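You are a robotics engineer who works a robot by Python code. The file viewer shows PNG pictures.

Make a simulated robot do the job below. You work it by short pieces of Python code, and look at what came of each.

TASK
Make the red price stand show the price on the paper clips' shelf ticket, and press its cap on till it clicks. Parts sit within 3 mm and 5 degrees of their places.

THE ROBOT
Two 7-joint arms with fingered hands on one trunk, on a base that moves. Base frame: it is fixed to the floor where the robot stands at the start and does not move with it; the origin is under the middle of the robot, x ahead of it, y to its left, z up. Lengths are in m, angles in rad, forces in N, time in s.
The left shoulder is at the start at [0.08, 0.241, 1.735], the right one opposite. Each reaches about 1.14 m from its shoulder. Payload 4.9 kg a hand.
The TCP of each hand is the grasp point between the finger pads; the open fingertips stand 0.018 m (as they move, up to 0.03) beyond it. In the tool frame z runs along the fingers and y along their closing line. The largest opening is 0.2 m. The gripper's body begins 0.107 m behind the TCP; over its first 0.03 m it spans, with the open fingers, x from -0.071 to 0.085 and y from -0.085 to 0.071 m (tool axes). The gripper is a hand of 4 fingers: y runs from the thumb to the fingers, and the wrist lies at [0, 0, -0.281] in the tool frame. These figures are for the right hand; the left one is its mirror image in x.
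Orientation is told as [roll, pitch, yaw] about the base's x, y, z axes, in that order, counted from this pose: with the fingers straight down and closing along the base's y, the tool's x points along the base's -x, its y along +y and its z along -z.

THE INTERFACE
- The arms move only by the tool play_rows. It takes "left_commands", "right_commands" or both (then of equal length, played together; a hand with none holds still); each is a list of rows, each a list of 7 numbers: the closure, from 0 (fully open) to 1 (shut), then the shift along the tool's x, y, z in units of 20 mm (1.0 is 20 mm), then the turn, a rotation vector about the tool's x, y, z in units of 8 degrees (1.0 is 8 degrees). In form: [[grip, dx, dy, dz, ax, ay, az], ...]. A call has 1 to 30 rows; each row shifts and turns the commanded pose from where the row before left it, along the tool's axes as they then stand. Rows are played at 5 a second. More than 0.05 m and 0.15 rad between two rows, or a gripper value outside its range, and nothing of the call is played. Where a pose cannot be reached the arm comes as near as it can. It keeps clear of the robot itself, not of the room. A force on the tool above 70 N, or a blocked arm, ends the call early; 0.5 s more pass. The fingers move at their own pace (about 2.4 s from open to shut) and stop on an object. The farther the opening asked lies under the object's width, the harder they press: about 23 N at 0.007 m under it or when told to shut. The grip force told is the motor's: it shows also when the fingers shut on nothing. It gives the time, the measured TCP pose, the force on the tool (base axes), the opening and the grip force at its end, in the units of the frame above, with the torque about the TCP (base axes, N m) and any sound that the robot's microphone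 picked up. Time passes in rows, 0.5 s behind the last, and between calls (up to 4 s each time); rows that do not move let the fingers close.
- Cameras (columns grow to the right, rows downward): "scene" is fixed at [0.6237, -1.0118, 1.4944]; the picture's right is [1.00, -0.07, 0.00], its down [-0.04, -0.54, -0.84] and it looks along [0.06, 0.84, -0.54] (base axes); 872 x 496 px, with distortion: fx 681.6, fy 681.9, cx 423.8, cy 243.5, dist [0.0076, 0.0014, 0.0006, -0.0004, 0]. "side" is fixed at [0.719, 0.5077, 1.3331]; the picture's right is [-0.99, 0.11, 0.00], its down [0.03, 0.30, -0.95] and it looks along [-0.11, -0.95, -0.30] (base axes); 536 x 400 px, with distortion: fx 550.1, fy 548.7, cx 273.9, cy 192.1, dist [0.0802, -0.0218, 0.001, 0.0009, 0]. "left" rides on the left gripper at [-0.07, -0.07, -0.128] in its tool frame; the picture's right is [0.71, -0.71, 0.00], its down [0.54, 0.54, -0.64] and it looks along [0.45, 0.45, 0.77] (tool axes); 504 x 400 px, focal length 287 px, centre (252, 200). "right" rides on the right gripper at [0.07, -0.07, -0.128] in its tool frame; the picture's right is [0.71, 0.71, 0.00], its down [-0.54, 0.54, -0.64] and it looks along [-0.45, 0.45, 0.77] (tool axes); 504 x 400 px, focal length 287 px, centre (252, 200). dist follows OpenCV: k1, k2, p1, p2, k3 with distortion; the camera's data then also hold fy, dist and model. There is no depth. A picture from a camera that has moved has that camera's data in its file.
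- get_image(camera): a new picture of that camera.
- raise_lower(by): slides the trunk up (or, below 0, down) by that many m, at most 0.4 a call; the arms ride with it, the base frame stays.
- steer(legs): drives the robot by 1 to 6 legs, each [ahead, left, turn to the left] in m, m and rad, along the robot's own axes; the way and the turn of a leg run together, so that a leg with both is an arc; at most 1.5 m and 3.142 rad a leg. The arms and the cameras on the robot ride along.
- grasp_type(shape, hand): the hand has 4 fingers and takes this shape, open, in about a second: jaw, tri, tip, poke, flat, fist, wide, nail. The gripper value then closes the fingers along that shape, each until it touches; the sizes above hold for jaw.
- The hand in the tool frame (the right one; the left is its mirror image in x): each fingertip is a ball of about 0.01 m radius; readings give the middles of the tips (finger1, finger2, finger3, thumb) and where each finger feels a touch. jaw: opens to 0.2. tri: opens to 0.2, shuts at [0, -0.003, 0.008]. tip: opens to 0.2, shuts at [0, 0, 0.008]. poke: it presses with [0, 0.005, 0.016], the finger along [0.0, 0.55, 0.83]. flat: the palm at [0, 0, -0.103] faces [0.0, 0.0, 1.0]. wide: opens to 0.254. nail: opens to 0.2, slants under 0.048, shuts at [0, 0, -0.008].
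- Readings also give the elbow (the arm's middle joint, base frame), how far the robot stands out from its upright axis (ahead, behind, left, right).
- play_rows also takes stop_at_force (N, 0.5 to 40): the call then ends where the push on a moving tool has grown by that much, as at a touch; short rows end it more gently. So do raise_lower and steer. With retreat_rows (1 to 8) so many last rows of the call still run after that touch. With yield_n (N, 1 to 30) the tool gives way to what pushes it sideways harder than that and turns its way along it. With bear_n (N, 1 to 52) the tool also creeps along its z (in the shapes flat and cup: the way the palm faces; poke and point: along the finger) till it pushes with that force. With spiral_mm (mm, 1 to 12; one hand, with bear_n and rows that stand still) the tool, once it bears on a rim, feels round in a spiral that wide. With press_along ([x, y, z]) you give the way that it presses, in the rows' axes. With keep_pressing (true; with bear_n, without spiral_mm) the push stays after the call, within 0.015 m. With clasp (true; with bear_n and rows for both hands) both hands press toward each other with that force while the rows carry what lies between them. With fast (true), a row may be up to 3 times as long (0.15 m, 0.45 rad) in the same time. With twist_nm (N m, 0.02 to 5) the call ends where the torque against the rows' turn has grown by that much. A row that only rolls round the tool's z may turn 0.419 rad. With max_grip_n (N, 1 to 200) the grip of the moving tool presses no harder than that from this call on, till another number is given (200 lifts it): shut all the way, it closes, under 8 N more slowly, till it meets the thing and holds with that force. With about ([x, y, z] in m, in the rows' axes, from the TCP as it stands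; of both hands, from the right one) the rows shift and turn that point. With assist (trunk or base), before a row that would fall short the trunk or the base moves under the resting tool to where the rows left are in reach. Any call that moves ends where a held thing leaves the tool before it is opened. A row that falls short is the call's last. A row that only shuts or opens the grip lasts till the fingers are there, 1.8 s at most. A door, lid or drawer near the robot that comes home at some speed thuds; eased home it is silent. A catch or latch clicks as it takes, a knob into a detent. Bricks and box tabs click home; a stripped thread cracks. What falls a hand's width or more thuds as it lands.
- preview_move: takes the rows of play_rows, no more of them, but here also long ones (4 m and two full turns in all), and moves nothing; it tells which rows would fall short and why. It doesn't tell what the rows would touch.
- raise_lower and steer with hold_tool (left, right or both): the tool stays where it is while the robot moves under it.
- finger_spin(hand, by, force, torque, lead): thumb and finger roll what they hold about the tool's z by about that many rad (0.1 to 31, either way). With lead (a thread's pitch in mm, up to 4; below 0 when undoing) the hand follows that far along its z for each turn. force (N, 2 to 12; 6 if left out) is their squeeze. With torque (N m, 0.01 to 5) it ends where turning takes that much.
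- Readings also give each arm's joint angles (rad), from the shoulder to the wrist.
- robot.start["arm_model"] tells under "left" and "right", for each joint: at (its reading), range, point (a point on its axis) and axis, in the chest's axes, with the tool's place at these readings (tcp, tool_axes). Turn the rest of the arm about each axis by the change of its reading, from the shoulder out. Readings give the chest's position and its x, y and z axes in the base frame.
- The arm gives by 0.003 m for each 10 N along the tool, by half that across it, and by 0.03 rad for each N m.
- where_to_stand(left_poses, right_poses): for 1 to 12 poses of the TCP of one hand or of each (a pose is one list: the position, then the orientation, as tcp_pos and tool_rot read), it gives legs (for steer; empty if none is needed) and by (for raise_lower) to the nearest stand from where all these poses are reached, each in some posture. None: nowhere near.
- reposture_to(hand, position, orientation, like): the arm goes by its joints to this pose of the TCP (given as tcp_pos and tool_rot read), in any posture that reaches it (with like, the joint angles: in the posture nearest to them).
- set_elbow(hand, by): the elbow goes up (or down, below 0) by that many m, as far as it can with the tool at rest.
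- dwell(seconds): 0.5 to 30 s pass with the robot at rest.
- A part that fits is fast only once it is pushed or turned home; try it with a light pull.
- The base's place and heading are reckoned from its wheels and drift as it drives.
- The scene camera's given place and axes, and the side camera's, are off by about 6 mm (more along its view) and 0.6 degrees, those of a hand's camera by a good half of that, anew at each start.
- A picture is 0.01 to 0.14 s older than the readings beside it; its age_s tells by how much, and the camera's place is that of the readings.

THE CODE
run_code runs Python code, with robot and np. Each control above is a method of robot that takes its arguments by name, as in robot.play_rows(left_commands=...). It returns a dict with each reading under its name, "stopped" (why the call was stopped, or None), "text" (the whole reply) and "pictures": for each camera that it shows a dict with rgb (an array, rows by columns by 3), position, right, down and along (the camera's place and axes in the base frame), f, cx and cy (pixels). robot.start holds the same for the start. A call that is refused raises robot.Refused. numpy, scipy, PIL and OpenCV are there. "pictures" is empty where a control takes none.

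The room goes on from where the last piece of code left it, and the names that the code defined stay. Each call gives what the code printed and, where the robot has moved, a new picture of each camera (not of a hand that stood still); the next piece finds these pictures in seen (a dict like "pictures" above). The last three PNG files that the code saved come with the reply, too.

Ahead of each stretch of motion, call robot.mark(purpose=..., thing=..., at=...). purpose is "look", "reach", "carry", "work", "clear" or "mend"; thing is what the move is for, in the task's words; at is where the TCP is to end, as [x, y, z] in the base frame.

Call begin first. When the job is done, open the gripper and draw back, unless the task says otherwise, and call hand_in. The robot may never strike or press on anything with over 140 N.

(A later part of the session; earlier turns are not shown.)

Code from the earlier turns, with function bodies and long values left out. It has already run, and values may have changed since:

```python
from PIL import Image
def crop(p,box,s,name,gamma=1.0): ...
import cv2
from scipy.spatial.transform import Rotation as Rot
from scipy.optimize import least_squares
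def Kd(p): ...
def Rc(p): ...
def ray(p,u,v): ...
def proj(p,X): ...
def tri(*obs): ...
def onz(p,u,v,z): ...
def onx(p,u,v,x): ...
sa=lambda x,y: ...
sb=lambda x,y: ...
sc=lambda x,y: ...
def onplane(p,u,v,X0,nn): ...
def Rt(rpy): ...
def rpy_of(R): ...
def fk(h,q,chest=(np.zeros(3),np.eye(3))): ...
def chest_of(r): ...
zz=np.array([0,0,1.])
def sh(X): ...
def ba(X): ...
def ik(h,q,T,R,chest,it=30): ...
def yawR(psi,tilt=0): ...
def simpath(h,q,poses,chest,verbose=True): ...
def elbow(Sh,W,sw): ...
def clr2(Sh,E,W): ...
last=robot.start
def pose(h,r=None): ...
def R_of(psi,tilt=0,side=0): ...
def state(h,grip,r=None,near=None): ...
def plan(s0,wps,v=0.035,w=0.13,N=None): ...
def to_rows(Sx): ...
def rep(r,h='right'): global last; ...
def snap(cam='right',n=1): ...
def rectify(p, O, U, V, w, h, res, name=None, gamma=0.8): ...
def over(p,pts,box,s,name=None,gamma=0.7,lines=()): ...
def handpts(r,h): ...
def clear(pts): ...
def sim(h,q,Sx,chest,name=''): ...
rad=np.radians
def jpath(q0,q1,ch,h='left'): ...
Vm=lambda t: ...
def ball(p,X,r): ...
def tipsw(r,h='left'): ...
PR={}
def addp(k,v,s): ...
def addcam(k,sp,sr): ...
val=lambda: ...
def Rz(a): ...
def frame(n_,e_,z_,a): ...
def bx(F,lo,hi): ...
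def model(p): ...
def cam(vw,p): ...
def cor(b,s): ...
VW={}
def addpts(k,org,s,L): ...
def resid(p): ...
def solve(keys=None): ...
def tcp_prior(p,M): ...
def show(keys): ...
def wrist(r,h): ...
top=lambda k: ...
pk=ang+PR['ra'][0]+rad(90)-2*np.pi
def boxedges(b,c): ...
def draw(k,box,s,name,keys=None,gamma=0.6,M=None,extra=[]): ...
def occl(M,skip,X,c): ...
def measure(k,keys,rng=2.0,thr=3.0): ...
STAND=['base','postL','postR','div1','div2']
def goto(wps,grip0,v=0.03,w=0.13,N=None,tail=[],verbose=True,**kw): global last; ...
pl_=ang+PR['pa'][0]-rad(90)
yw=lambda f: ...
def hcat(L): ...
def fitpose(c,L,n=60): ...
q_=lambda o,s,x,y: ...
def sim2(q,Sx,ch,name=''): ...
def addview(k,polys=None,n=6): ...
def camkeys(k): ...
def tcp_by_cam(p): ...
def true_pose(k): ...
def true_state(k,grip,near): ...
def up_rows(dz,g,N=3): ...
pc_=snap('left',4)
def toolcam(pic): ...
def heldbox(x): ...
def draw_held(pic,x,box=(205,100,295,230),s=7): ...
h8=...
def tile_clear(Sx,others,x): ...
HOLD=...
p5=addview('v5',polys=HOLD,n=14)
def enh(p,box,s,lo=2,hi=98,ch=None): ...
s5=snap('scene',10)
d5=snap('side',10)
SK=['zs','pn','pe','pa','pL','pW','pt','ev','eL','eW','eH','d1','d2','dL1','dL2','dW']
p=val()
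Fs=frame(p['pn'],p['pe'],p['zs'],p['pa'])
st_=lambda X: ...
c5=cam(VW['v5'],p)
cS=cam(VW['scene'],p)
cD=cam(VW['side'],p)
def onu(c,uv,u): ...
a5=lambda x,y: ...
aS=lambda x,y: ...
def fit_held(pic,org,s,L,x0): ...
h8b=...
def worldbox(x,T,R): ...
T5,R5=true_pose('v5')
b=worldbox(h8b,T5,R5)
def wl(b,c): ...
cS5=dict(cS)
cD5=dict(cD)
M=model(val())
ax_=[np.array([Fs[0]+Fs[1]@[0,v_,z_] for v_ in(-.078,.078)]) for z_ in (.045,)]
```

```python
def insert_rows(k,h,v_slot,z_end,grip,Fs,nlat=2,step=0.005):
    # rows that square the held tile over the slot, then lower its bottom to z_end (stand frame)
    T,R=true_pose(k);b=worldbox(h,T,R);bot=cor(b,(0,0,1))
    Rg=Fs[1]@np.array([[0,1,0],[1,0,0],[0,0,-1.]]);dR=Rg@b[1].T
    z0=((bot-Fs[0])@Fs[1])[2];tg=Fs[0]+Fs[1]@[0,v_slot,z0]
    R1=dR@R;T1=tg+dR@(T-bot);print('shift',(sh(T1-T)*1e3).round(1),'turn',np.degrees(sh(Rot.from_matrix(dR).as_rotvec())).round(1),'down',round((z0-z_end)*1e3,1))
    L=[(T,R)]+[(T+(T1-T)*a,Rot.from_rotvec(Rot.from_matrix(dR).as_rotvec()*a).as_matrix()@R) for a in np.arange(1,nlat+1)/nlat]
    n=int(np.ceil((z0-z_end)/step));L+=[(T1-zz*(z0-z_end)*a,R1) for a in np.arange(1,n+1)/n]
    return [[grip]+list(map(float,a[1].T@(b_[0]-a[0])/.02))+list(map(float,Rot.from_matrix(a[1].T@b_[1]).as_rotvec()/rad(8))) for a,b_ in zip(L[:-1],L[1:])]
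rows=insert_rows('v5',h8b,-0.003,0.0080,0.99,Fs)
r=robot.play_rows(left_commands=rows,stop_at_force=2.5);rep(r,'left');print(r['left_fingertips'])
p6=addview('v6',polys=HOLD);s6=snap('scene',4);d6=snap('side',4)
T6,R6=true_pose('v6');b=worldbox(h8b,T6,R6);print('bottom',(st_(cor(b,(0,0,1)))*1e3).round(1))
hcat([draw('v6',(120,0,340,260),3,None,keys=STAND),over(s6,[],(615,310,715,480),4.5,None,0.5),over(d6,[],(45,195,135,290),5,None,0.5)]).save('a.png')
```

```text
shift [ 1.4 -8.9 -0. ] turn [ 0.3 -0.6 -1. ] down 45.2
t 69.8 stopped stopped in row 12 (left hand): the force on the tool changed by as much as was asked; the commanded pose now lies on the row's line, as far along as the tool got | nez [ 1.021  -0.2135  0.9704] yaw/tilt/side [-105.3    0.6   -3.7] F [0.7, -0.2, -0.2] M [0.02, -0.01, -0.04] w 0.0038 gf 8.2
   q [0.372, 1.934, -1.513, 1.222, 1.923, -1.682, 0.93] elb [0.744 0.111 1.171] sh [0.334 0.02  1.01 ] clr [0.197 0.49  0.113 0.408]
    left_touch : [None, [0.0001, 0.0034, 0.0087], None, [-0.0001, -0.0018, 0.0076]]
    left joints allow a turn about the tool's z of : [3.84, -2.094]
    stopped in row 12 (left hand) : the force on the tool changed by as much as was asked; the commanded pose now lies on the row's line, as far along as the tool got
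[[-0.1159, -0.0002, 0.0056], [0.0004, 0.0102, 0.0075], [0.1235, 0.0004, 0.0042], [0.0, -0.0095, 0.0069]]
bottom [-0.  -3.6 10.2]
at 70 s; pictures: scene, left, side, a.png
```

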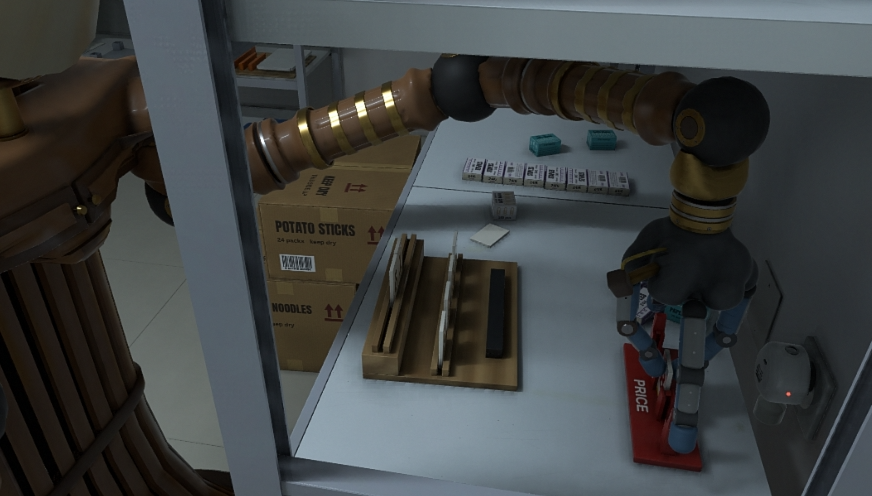

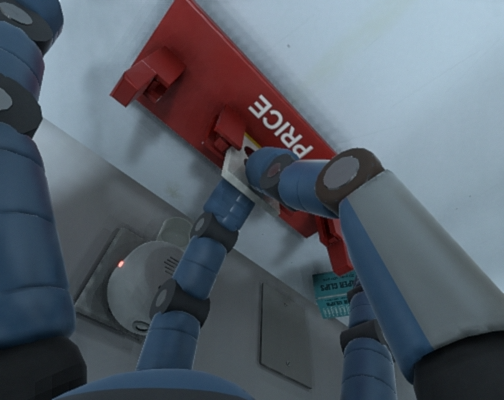

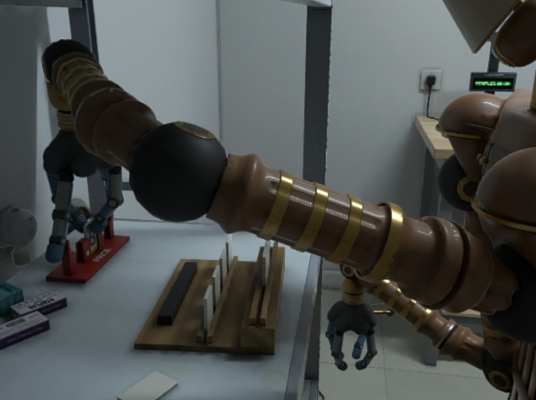

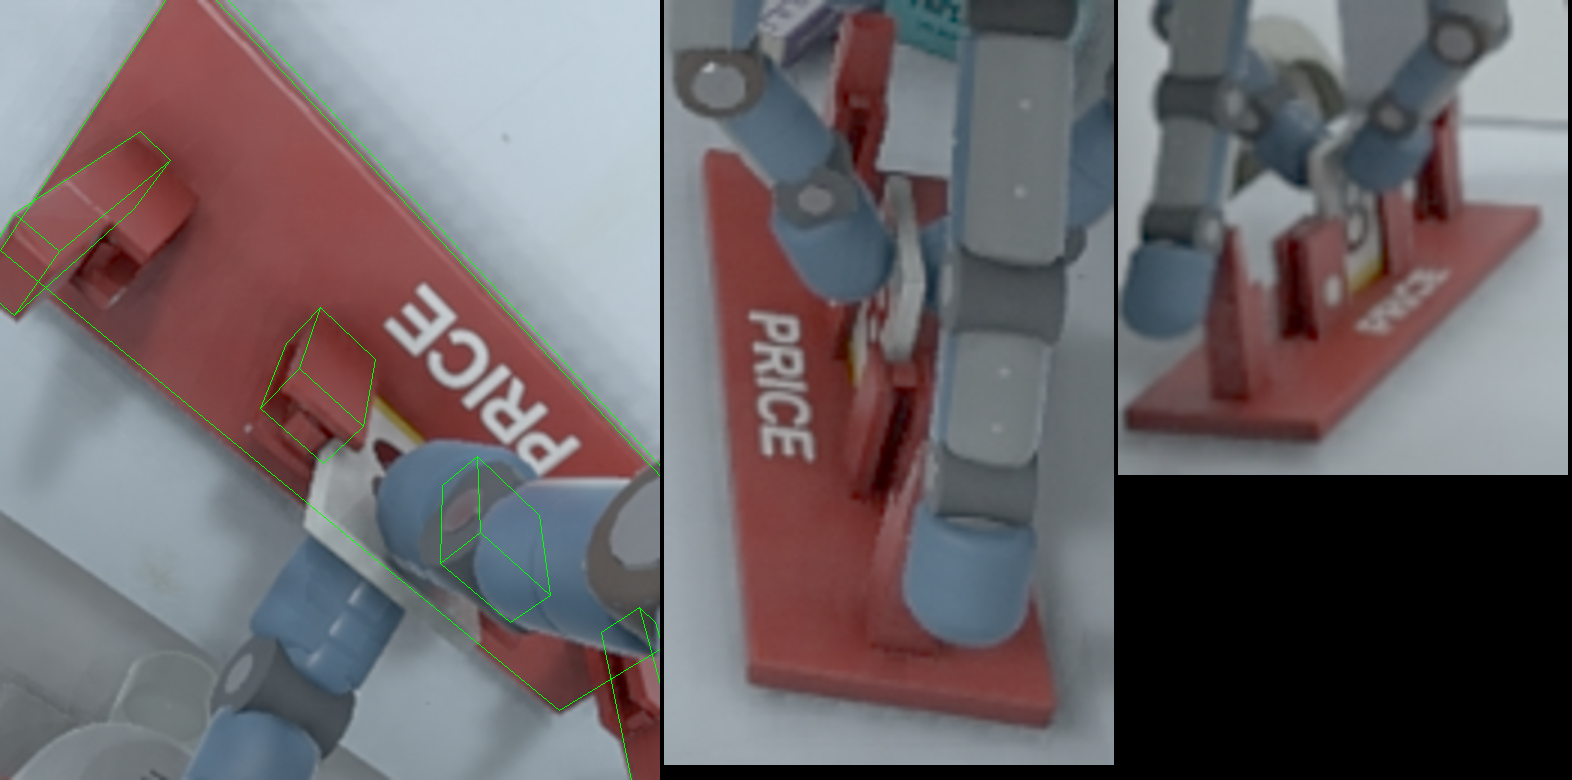

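```python
robot.mark(purpose="clear",thing="digit tile 8",at=list(map(float,ba([1.021,-0.212,1.01]))))
r=robot.play_rows(left_commands=[[0.88,0,0,0,0,0,0]]+up_rows(0.032,0.88,3));rep(r,'left');print(r['left_fingertips'])
M=model(val());X0=top('t0');print(X0)
t0,sd0=rad(-4),rad(2)
robot.mark(purpose="reach",thing="digit tile 0",at=list(map(float,ba(X0-[0,0,.004]))))
s0=state('left',0.88,near=pl_)
wps=[[1.0,-0.205,1.014,yw(.93),0,rad(-1),.88],[0.88,-0.16,1.014,yw(.3),rad(-2),0,.88],[0.79,-0.122,1.008,yw(.02),t0,sd0,.88],[X0[0]+0.003,X0[1],1.001,pk,t0,sd0,.88],[X0[0]+0.001,X0[1],0.992,pk,t0,sd0,.88]]
rows,Sx=plan(s0,wps,v=0.028,w=0.148);print(len(rows));sim2(last['left_joint angles'],Sx,chest_of(last))
t=robot.preview_move(left_commands=rows)['text'];print(t[:80])
if t.startswith('every'):
    r=robot.play_rows(left_commands=rows);rep(r,'left');print(r['left_fingertips'])
    p7=addview('v7');s7=snap('scene',6)
    hcat([draw('v7',(120,0,380,300),3,None,keys=['t0','t3','t5','step','board']),over(s7,[],(365,215,505,385),5.3,None,0.5)]).save('a.png')
```

```text
t 71.9 stopped None | nez [ 1.02   -0.2134  1.0036] yaw/tilt/side [-105.2    0.5   -3.7] F [-0.3, 0.4, 0.3] M [-0.03, 0.0, 0.0] w 0.0257 gf 0.2
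   q [0.353, 1.96, -1.485, 1.169, 1.932, -1.733, 0.915] elb [0.741 0.102 1.183] sh [0.334 0.02  1.01 ] clr [0.185 0.487 0.08  0.406]
    left joints allow a turn about the tool's z of : [3.84, -2.094]
[[-0.1438, -0.0004, -0.0122], [-0.0001, 0.0221, 0.0086], [0.146, 0.0001, -0.0129], [0.0011, -0.0226, 0.0079]]
[ 0.7553 -0.1169  0.9733]
28
       [ 0.69  1.76 -1.07  2.    2.04 -1.97 -1.56] err 0.000 elb [0.71 0.25 1.11] z 1.11-1.19 min clr [0.18  0.485 0.073 0.312]
every row is in reach
left fingertips at the last pose, as now bent (base frame)
t 78.0 stopped None | nez [ 0.7567 -0.1142  0.9919] yaw/tilt/side [79.3 -4.   2. ] F [0.3, 0.1, -0.4] M [0.0, -0.02, 0.02] w 0.0257 gf 0.0
   q [0.766, 1.89, -1.154, 2.014, 2.11, -1.831, -1.644] elb [0.678 0.267 1.167] sh [0.334 0.022 1.01 ] clr [0.183 0.522 0.095 0.315]
    left joints allow a turn about the tool's z of : [1.396, -1.047]
[[-0.1438, -0.0004, -0.0122], [-0.0001, 0.0221, 0.0086], [0.146, 0.0001, -0.014], [0.0011, -0.0226, 0.0079]]
at 78 s; pictures: scene, left, side, a.png
```

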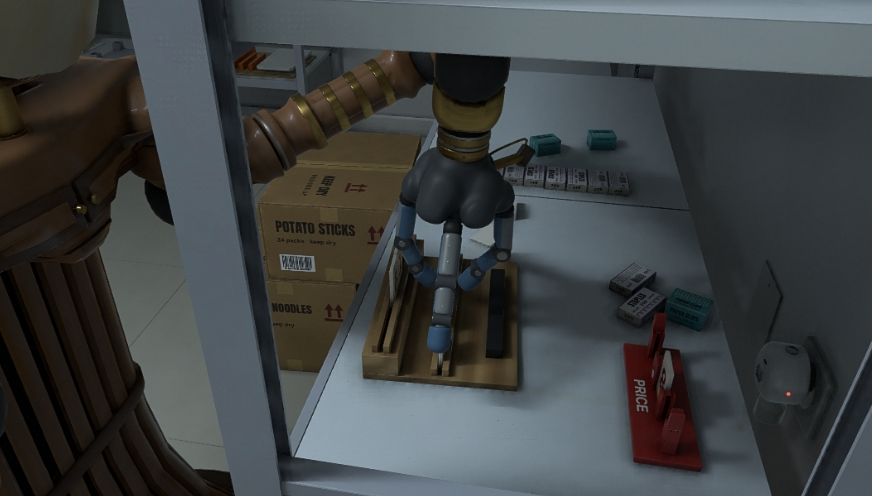

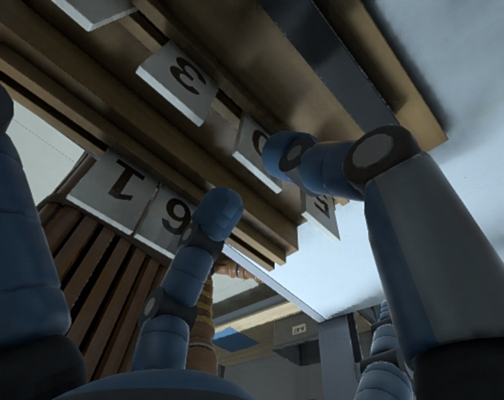

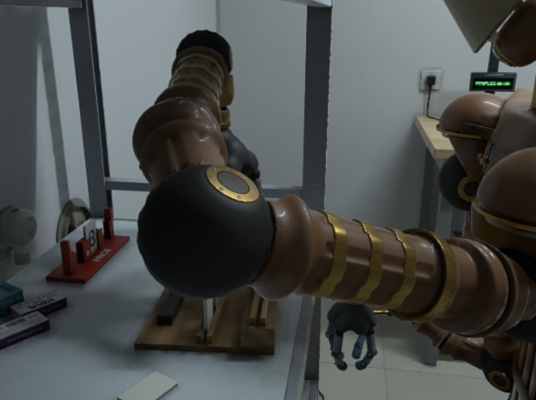

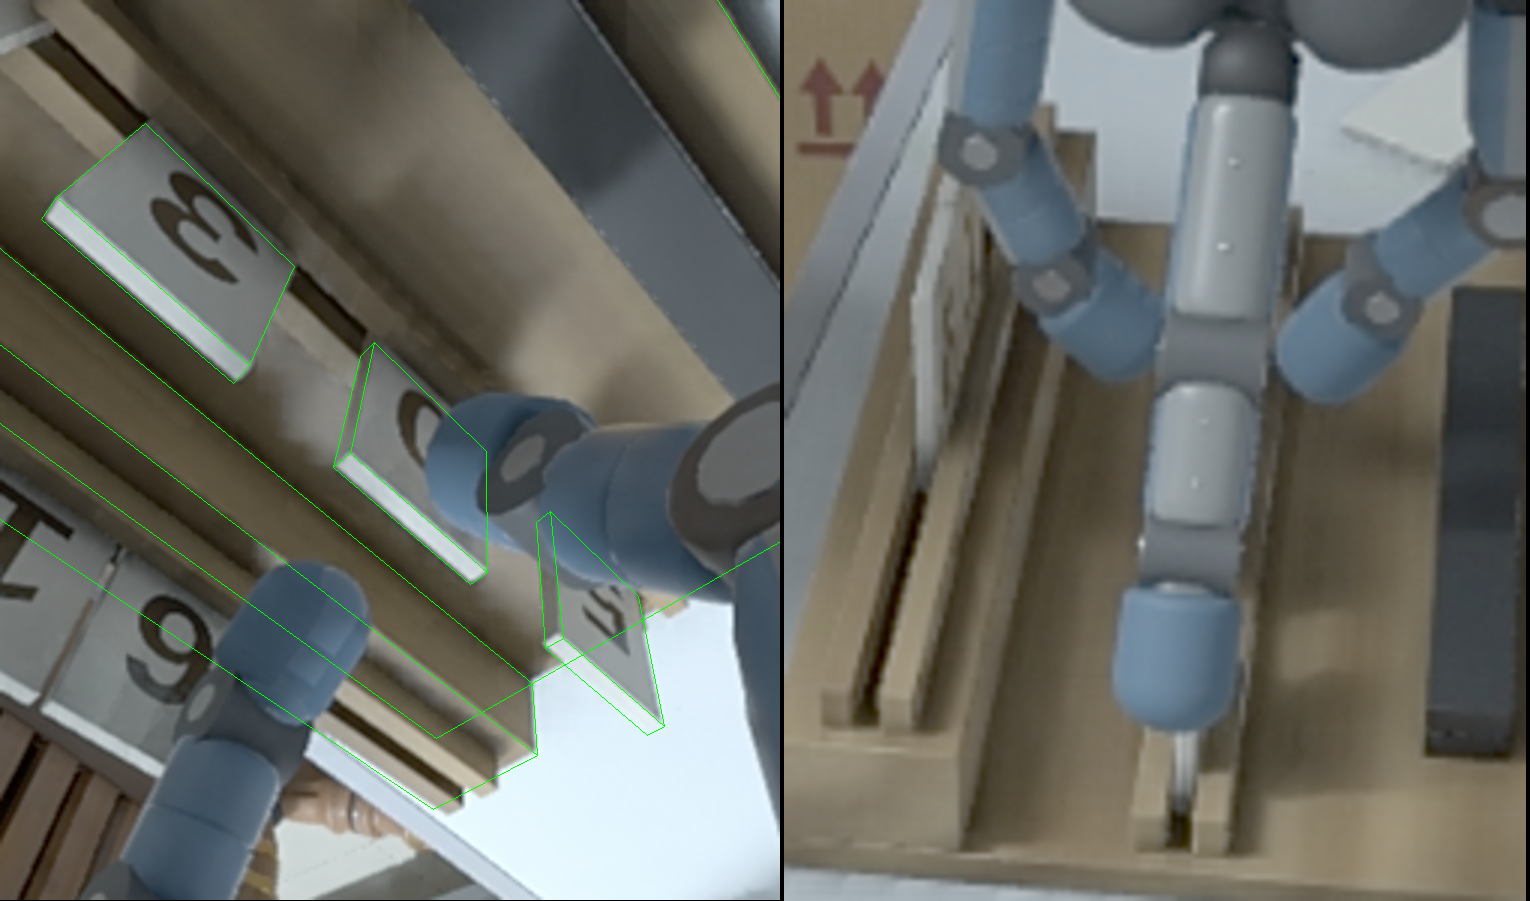

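```python
for i in range(3): PR[f'sv7_t{i}'][2]=.001
for it in range(2):
    measure('v7',['t0','t3','t5','step','board','cap'],1.5);solve(camkeys('sv7')+['du0','dv0'])
M=model(val());X0=top('t0');s0=true_state('v7',0.88,pk);print(s0[:3],np.degrees(s0[3:6]),X0)
T7,R7=true_pose('v7');cS=cam(VW['scene'],val())
for nm,x,y,off in [('knuckle',983,153,.009),('knuckle outer',941,150,0),('distal',1052,285,.009),('thumb distal',1382,308,.009)]:
    X=onplane(cS,*q_((365,215),5.3,x-784,y),T7+R7[:,0]*off,R7[:,0]);print(nm,sh(X),(R7.T@(X-T7)).round(4))
print('6 top',top('t6'))
```

```text
rms 0.4470386560948237 n 1410
rms 0.4471223559611348 n 1413
[ 0.756  -0.113   0.9919] [-280.7274   -4.1642    1.9181] [ 0.7552 -0.117   0.9733]
knuckle [ 0.7    -0.1274  1.0442] [ 0.009   0.0604 -0.0485]
knuckle outer [ 0.6879 -0.1189  1.0385] [-0.      0.0714 -0.0417]
distal [ 0.7155 -0.1251  1.007 ] [ 0.009   0.0422 -0.0125]
thumb distal [ 0.7942 -0.1202  1.0062] [ 0.009  -0.0366 -0.0172]
6 top [ 0.684  -0.1214  1.0034]
at 78 s; pictures: none, as the robot has not moved
```

```python
G0=[X0[0],X0[1]-0.0003,X0[2]-0.0045,pk,0,sd0,0.92]
rows,Sx=plan(s0,[G0],N=5)
r=robot.play_rows(left_commands=rows,stop_at_force=3.0,max_grip_n=8);rep(r,'left')
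if r['stopped'] is None:
    robot.mark(purpose="carry",thing="digit tile 0",at=list(map(float,ba([1.020,-0.262,0.991]))))
    r=robot.play_rows(left_commands=[[0.99,0,0,0,0,0,0]]+up_rows(0.03,0.99,4),max_grip_n=8);rep(r,'left');print(r['left_fingertips'])
    p8=addview('v8',polys=HOLD)
    hcat([draw_held(p8,h8b),over(snap('scene',3),[],(365,215,505,385),5.3,None,0.5)]).save('a.png')
```

```text
t 79.7 stopped None | nez [ 0.7555 -0.1186  0.9689] yaw/tilt/side [79.4  0.   2.2] F [0.2, 0.0, -0.2] M [-0.03, -0.01, -0.01] w 0.0191 gf 7.6
   q [0.773, 1.881, -1.175, 2.087, 2.037, -1.777, -1.607] elb [0.675 0.272 1.162] sh [0.333 0.022 1.01 ] clr [0.187 0.523 0.118 0.304]
    left_touch : [None, [0.0005, 0.0013, 0.0029], None, [0.0003, -0.0048, 0.0039]]
    left joints allow a turn about the tool's z of : [1.396, -1.222]
t 81.4 stopped None | nez [ 0.7562 -0.1192  0.9981] yaw/tilt/side [79.4  0.   2.2] F [0.2, -0.6, -0.3] M [0.0, -0.03, 0.02] w 0.018 gf 7.5
   q [0.771, 1.92, -1.131, 2.042, 2.084, -1.81, -1.623] elb [0.673 0.263 1.175] sh [0.333 0.021 1.008] clr [0.171 0.522 0.087 0.303]
    left_touch : [None, [0.0004, 0.0022, 0.0034], None, [0.0005, -0.0038, 0.0035]]
    left joints allow a turn about the tool's z of : [1.396, -1.047]
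[[-0.1159, -0.0003, 0.0057], [-0.0005, 0.0105, 0.0028], [0.124, 0.0001, 0.0041], [0.0001, -0.0121, 0.0049]]
at 81 s; pictures: scene, left, side, a.png
```

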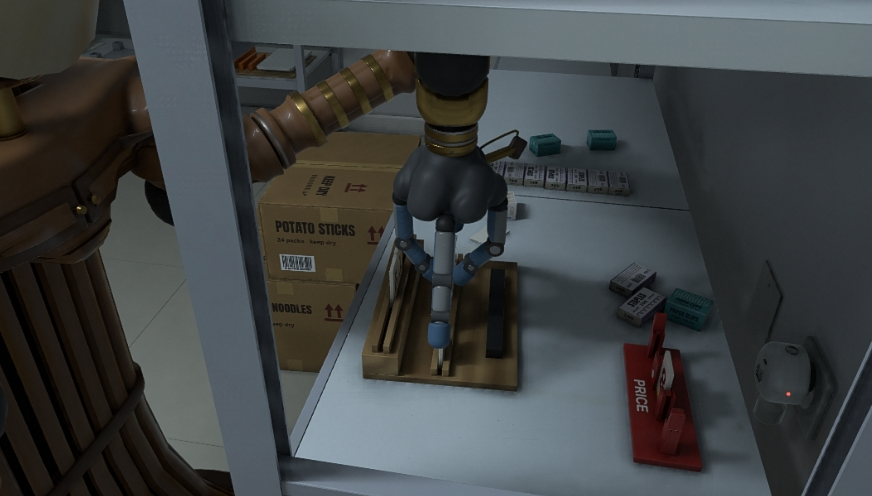

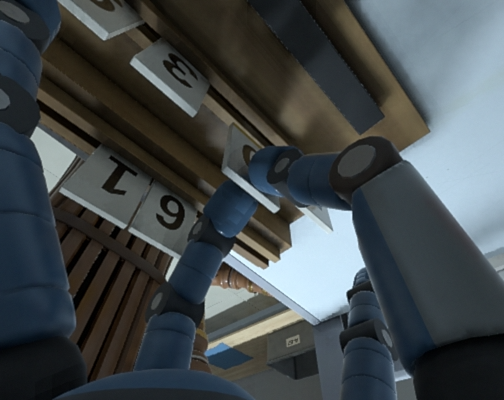

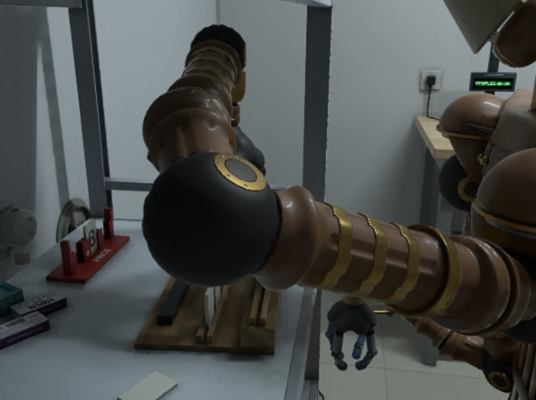

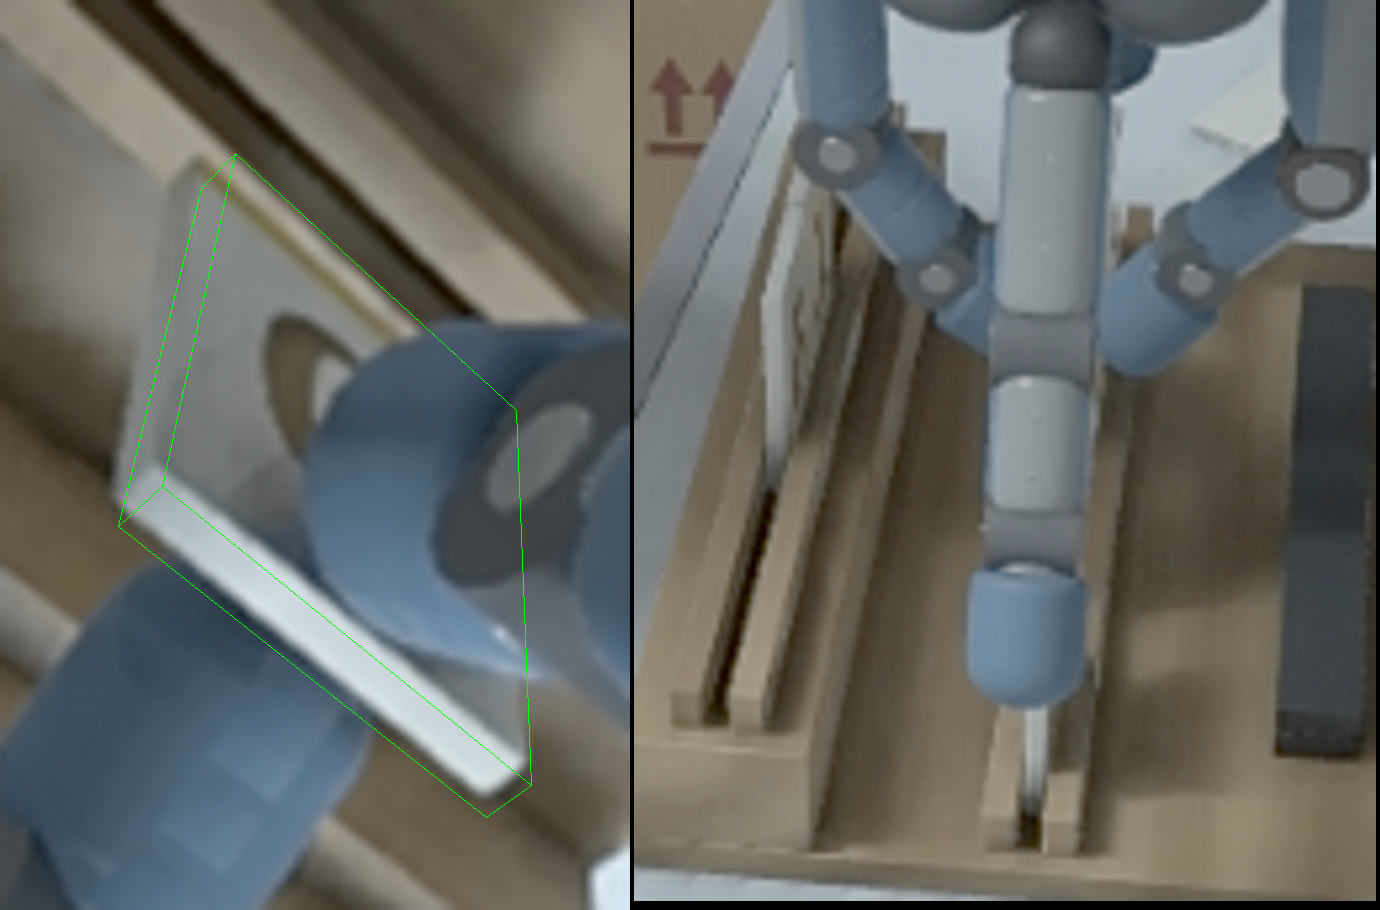

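```python
p8=addview('v8',polys=HOLD,n=10)
for i in range(3): PR[f'sv8_t{i}'][2]=.001
for it in range(2):
    measure('v8',['t3','t9','t5','step','board','cap'],1.5);solve(camkeys('sv8'))
over(p8,[],(195,90,305,225),9,'a.png',0.6)
p=val();Fr=frame(p['rn'],p['re'],p['zs'],p['ra']);rk=lambda X:(np.array(X)-Fr[0])@Fr[1]
print('uB',p['uB'],[round(p['du'+k]*1e3,1) for k in '9305'],'v0',rk(cor(model(p)['t0'],(0,0,1))))
# top views of the lower groove at the rails' height
ims=[]
for k in ['v8','v3','v2']:
    c=cam(VW[k],p);v_={'v8':-.12,'v3':-.17,'v2':0.0}[k]
    im=rectify(c,Fr[0]+Fr[1]@[p['uB']-.015,v_,.0162],Fr[1][:,0],-Fr[1][:,1],.03,.07,.0001,None,0.7).copy();im[::6,[125,175]]=(255,0,0);ims.append(im)
hcat(ims).save('b.png')
```

```text
rms 0.44548598051928684 n 1469
rms 0.44982584447360363 n 1491
uB -0.09377484858200412 [np.float64(-0.1), np.float64(-0.1), np.float64(-0.0), np.float64(0.1)] v0 [-0.0938 -0.1658  0.0681]
at 81 s; pictures: a.png, b.png
```

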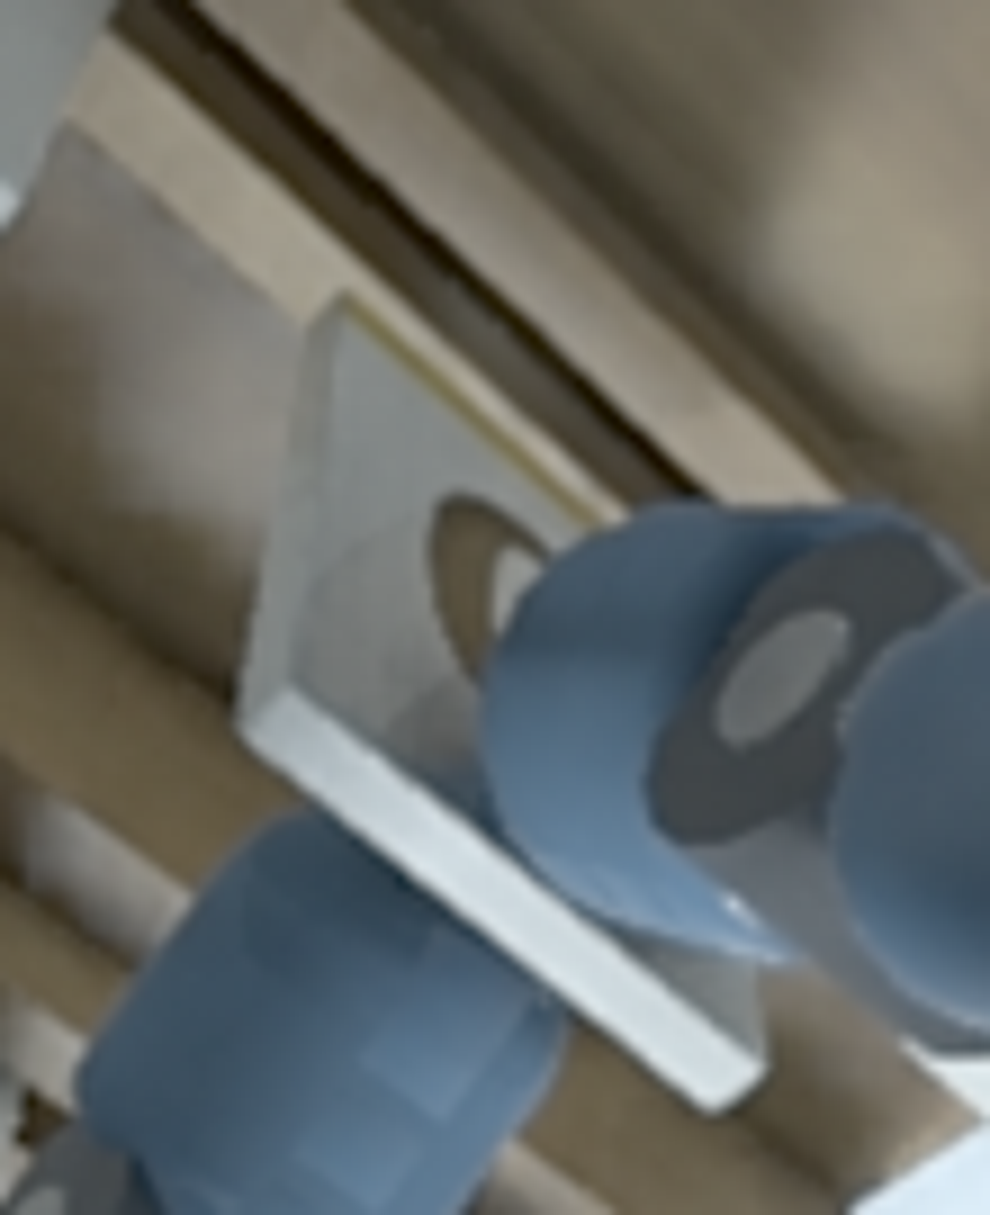

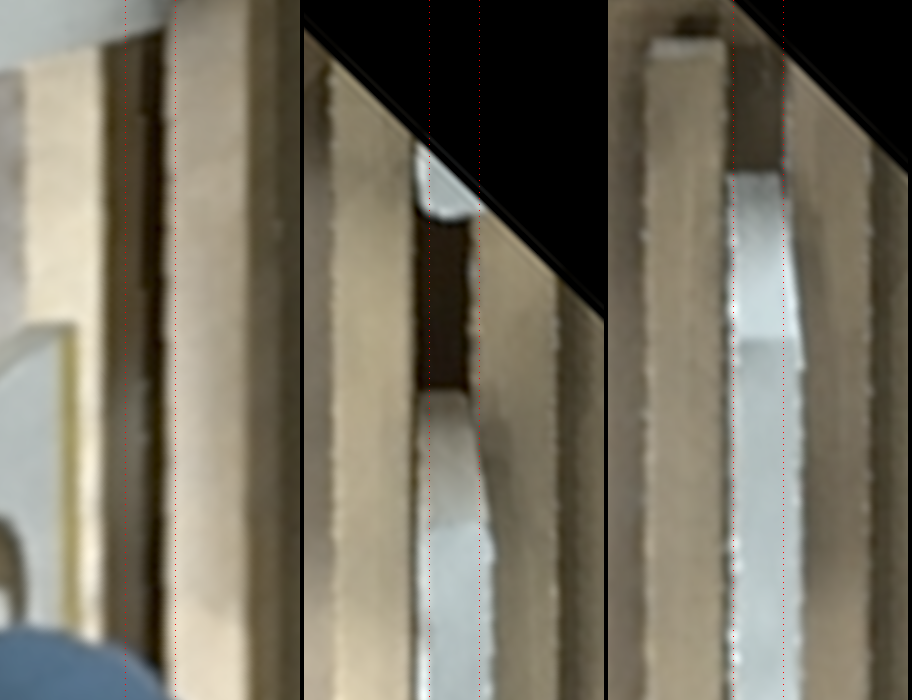

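```python
h0=fit_held(p8,(195,90),9,[((-1,-1,-1),290,683),((-1,1,-1),240,732),((1,-1,-1),765,1065),((1,1,-1),712,1115),((-1,-1,1),347,290),((-1,1,1),308,325)],[0,-0.0005,0,rad(-4),rad(2),0])
T8,R8=true_pose('v8');b=worldbox(h0,T8,R8)
print('bottom',(rk(cor(b,(0,0,1)))*1e3).round(1),'top',(rk(cor(b,(0,0,-1)))*1e3).round(1),'ends',(rk(cor(b,(1,0,1)))*1e3).round(1),(rk(cor(b,(-1,0,1)))*1e3).round(1))
print('cap side',rk(cor(model(val())['cap'],(-1,-1,1))))
# frame on the board in which the tile faces +n
Fb=(Fr[0]+Fr[1]@[-0.062,rk(cor(b,(0,0,1)))[1],0],Fr[1]@Rz(np.pi))
rows=insert_rows('v8',h0,0,0.0062,0.99,Fb,nlat=4,step=0.004)
print(np.array(rows).round(2))
```

```text
held top mm [-0.4 -0.2 -2.9] rot deg [-2.9  2.8 -0.4] bottom [ 2.5  2.8 56.9] res 0.6
bottom [ -95.4 -167.2   37.1] top [ -92.4 -166.3   97. ] ends [ -95.2 -187.    37.3] [ -95.6 -147.4   36.8]
cap side [-0.0393 -0.2232  0.0236]
shift [30.6  1.1  0.1] turn [ 1.  -2.8 -0.5] down 30.9
[[ 0.99  0.01 -0.38 -0.    0.09 -0.02  0.01]
 [ 0.99  0.01 -0.38  0.    0.09 -0.02  0.01]
 [ 0.99  0.01 -0.38  0.01  0.09 -0.02  0.01]
 [ 0.99  0.01 -0.38  0.01  0.09 -0.02  0.01]
 [ 0.99  0.01  0.01  0.19  0.    0.    0.  ]
 [ 0.99  0.01  0.01  0.19  0.    0.    0.  ]
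 [ 0.99  0.01  0.01  0.19  0.    0.    0.  ]
 [ 0.99  0.01  0.01  0.19  0.    0.    0.  ]
 [ 0.99  0.01  0.01  0.19  0.    0.    0.  ]
 [ 0.99  0.01  0.01  0.19  0.    0.    0.  ]
 [ 0.99  0.01  0.01  0.19  0.    0.    0.  ]
 [ 0.99  0.01  0.01  0.19  0.    0.    0.  ]]
at 81 s; pictures: none, as the robot has not moved
```

```python
robot.mark(purpose="mend",thing="digit tile 0 (grip too shallow)",at=list(map(float,ba([0.787,-0.115,0.967]))))
r=robot.play_rows(left_commands=rows,stop_at_force=2.0);rep(r,'left');print(r['left_fingertips'])
p9=addview('v9',polys=HOLD)
T9,R9=true_pose('v9');b=worldbox(h0,T9,R9);print('bottom',(rk(cor(b,(0,0,1)))*1e3).round(1),'top',(rk(cor(b,(0,0,-1)))*1e3).round(1))
hcat([draw_held(p9,h0),over(snap('scene',3),[],(405,225,545,395),5.3,None,0.5)]).save('a.png')
```

```text
t 84.5 stopped None | nez [ 0.7857 -0.1182  0.9678] yaw/tilt/side [78.9  3.1  2.8] F [-0.1, 0.1, -0.2] M [0.0, 0.04, 0.0] w 0.018 gf 8.5
   q [0.759, 1.88, -1.19, 2.049, 1.963, -1.785, -1.655] elb [0.681 0.266 1.16 ] sh [0.333 0.02  1.01 ] clr [0.189 0.521 0.117 0.305]
    left_touch : [None, [0.0004, 0.0022, 0.0039], None, [-0.0008, -0.0032, 0.0042]]
    left joints allow a turn about the tool's z of : [1.396, -1.396]
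[[-0.1159, -0.0003, 0.0057], [-0.0005, 0.0105, 0.0028], [0.124, 0.0001, 0.0041], [0.0001, -0.0121, 0.0049]]
bottom [ -62.9 -168.5    6.8] top [ -63.  -168.4   66.8]
at 84 s; pictures: scene, left, side, a.png
```

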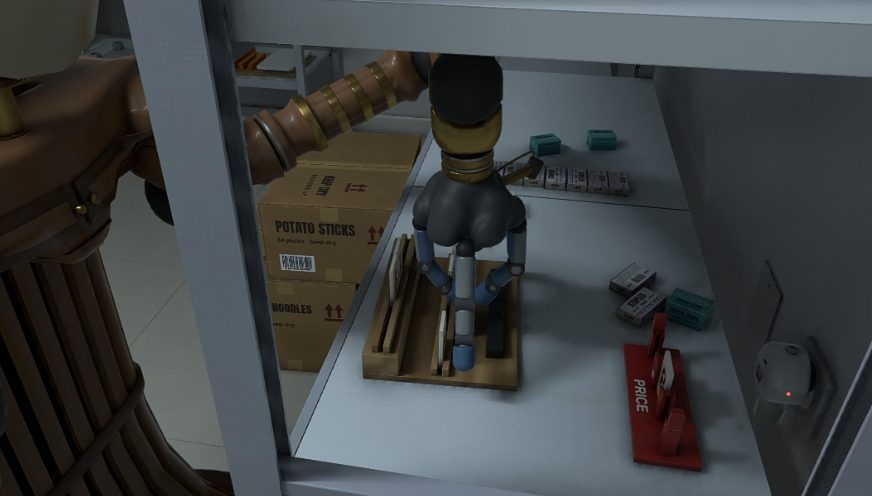

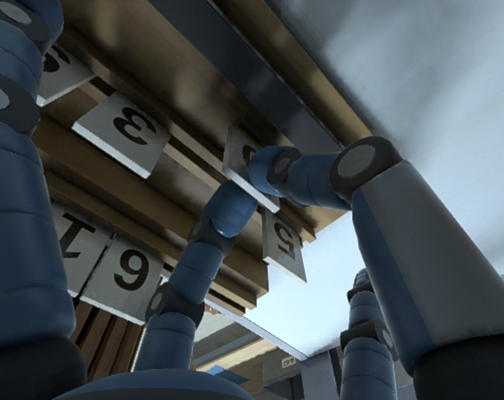

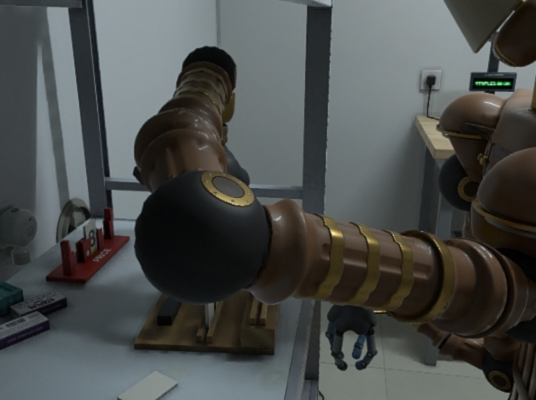

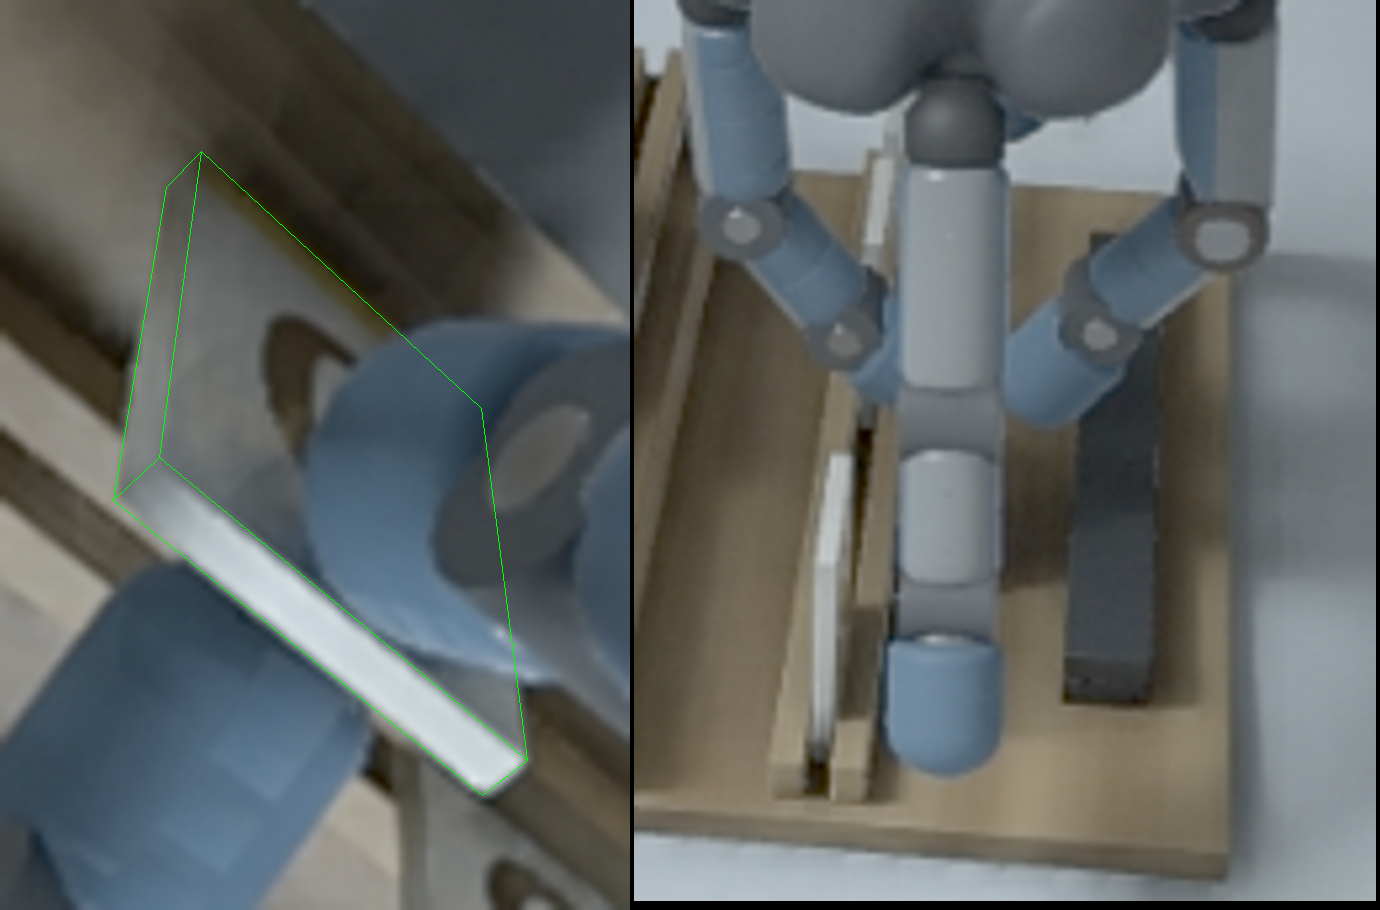

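```python
r=robot.play_rows(left_commands=up_rows(-0.0025,0.99,2),stop_at_force=1.8);rep(r,'left')
r=robot.play_rows(left_commands=[[0.885,0,0,0,0,0,0]]);rep(r,'left');print(r['left_fingertips'])
p10=addview('v10')
hcat([draw_held(p10,h0),over(snap('scene',3),[],(405,225,545,395),5.3,None,0.5)]).save('a.png')
```

```text
t 85.5 stopped stopped in row 2 (left hand): the force on the tool changed by as much as was asked; the commanded pose now lies on the row's line, as far along as the tool got | nez [ 0.7857 -0.1186  0.9674] yaw/tilt/side [78.9  3.1  2.8] F [-0.6, 0.7, 0.2] M [-0.02, -0.05, 0.01] w 0.0176 gf 8.1
   q [0.759, 1.878, -1.19, 2.051, 1.963, -1.785, -1.653] elb [0.68  0.265 1.16 ] sh [0.333 0.02  1.01 ] clr [0.19  0.521 0.118 0.305]
    left_touch : [None, [0.0003, 0.002, 0.0038], None, [0.0001, -0.0024, 0.0036]]
    left joints allow a turn about the tool's z of : [1.396, -1.396]
    stopped in row 2 (left hand) : the force on the tool changed by as much as was asked; the commanded pose now lies on the row's line, as far along as the tool got
t 86.6 stopped None | nez [ 0.7856 -0.1182  0.967 ] yaw/tilt/side [78.9  3.1  2.8] F [0.2, -0.8, 0.4] M [-0.01, 0.04, -0.04] w 0.0227 gf 0.1
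   q [0.761, 1.876, -1.19, 2.053, 1.962, -1.785, -1.653] elb [0.679 0.265 1.159] sh [0.333 0.02  1.01 ] clr [0.191 0.521 0.119 0.306]
    left_mean force : [-0.21, 0.03, 0.18]
    right_mean force : [0.04, -0.23, -0.08]
    left joints allow a turn about the tool's z of : [1.396, -1.396]
[[-0.1321, 0.0001, -0.0018], [-0.0004, 0.0183, 0.0061], [0.1352, 0.0004, -0.0046], [0.0003, -0.0187, 0.0068]]
at 87 s; pictures: scene, left, side, a.png
```

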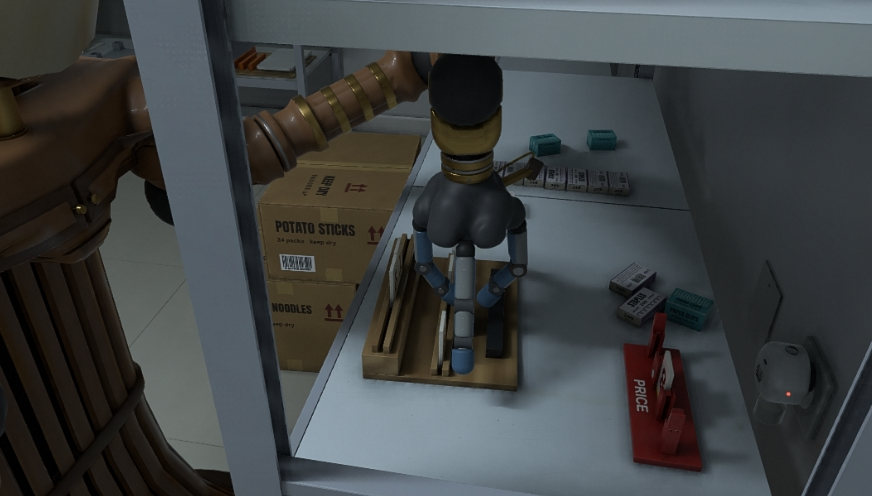

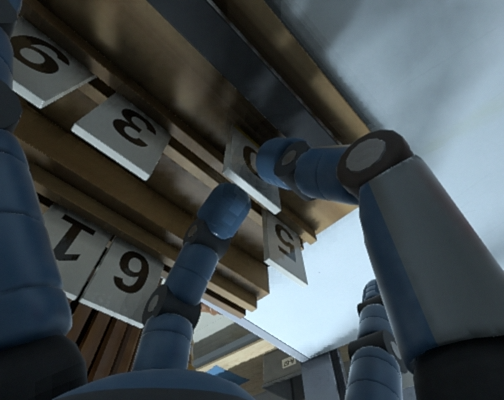

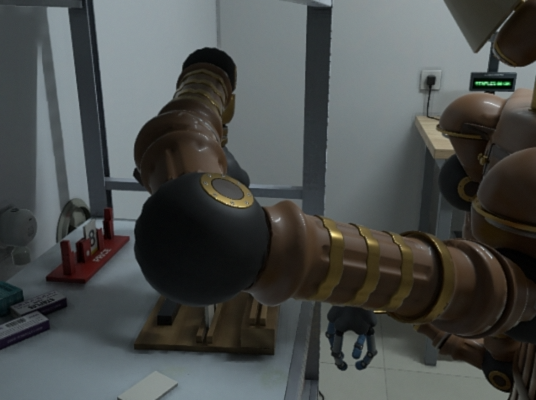

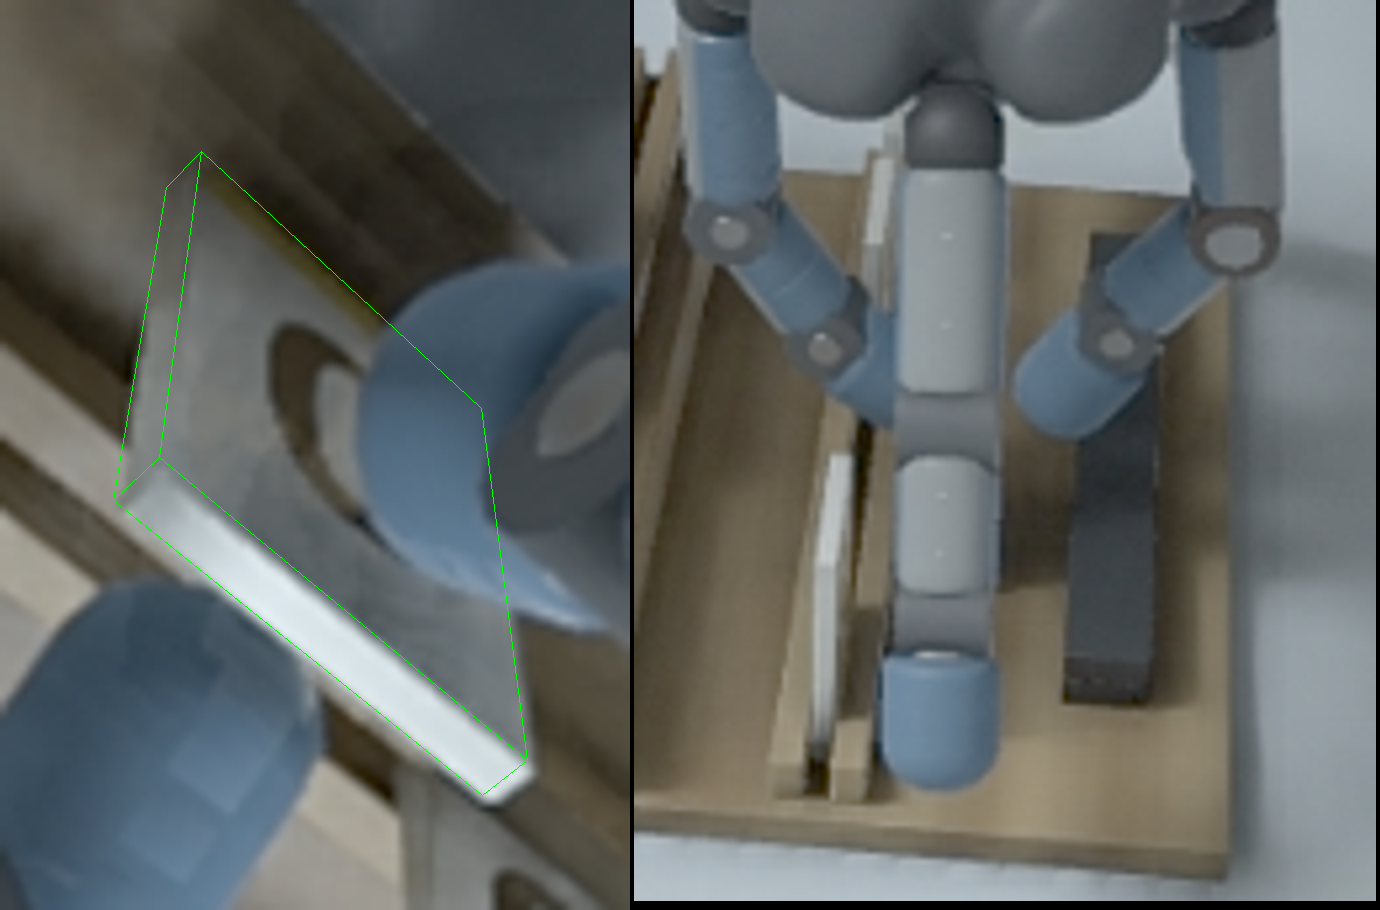

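```python
T,R=pose('left');Pp=T+R@[0,0,.007]-zz*0.002;sd0=rad(11)
Rn_=R_of(pk,0,-sd0);g=list(sh(Pp-Rn_@[0,0,.007]))+[pk,0,-sd0,0.885]
r=goto([g],0.885,N=4);print(r['left_fingertips'])
r=robot.play_rows(left_commands=[[0.99,0,0,0,0,0,0]],max_grip_n=8);rep(r,'left');print(r['left_fingertips'])
p11=addview('v11',polys=HOLD,n=8);over(p11,[],(195,90,305,225),8,'a.png',0.6);
```

```text
t 87.9 stopped None | nez [ 0.7863 -0.1152  0.9676] yaw/tilt/side [ 79.4   0.  -10.9] F [0.0, 0.9, 0.4] M [-0.03, 0.01, -0.04] w 0.0226 gf 0.2
   q [0.857, 1.74, -1.112, 2.066, 1.991, -1.693, -1.705] elb [0.664 0.304 1.104] sh [0.333 0.021 1.01 ] clr [0.244 0.521 0.124 0.375]
    left joints allow a turn about the tool's z of : [1.396, -2.094]
[[-0.142, 0.0001, -0.0095], [0.0002, 0.0212, 0.0076], [0.1458, -0.0002, -0.0145], [0.0001, -0.0212, 0.0089]]
t 89.2 stopped None | nez [ 0.7869 -0.1153  0.9676] yaw/tilt/side [ 79.3  -0.1 -10.8] F [0.5, -0.4, -0.5] M [0.0, -0.03, 0.0] w 0.0025 gf 8.0
   q [0.855, 1.74, -1.112, 2.063, 1.991, -1.695, -1.707] elb [0.667 0.307 1.104] sh [0.333 0.021 1.01 ] clr [0.244 0.521 0.124 0.375]
    left_mean force : [0.0, -0.02, 0.48]
    left_touch : [None, [-0.0005, 0.0018, 0.0076], None, [0.0002, -0.0032, 0.0076]]
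    right_mean force : [0.21, -0.08, -0.04]
    left joints allow a turn about the tool's z of : [1.396, -2.094]
[[-0.1391, -0.0001, -0.0067], [0.0005, 0.0086, 0.0074], [0.1416, -0.0004, -0.0104], [0.0001, -0.0101, 0.008]]
at 89 s; pictures: scene, left, side, a.png
```

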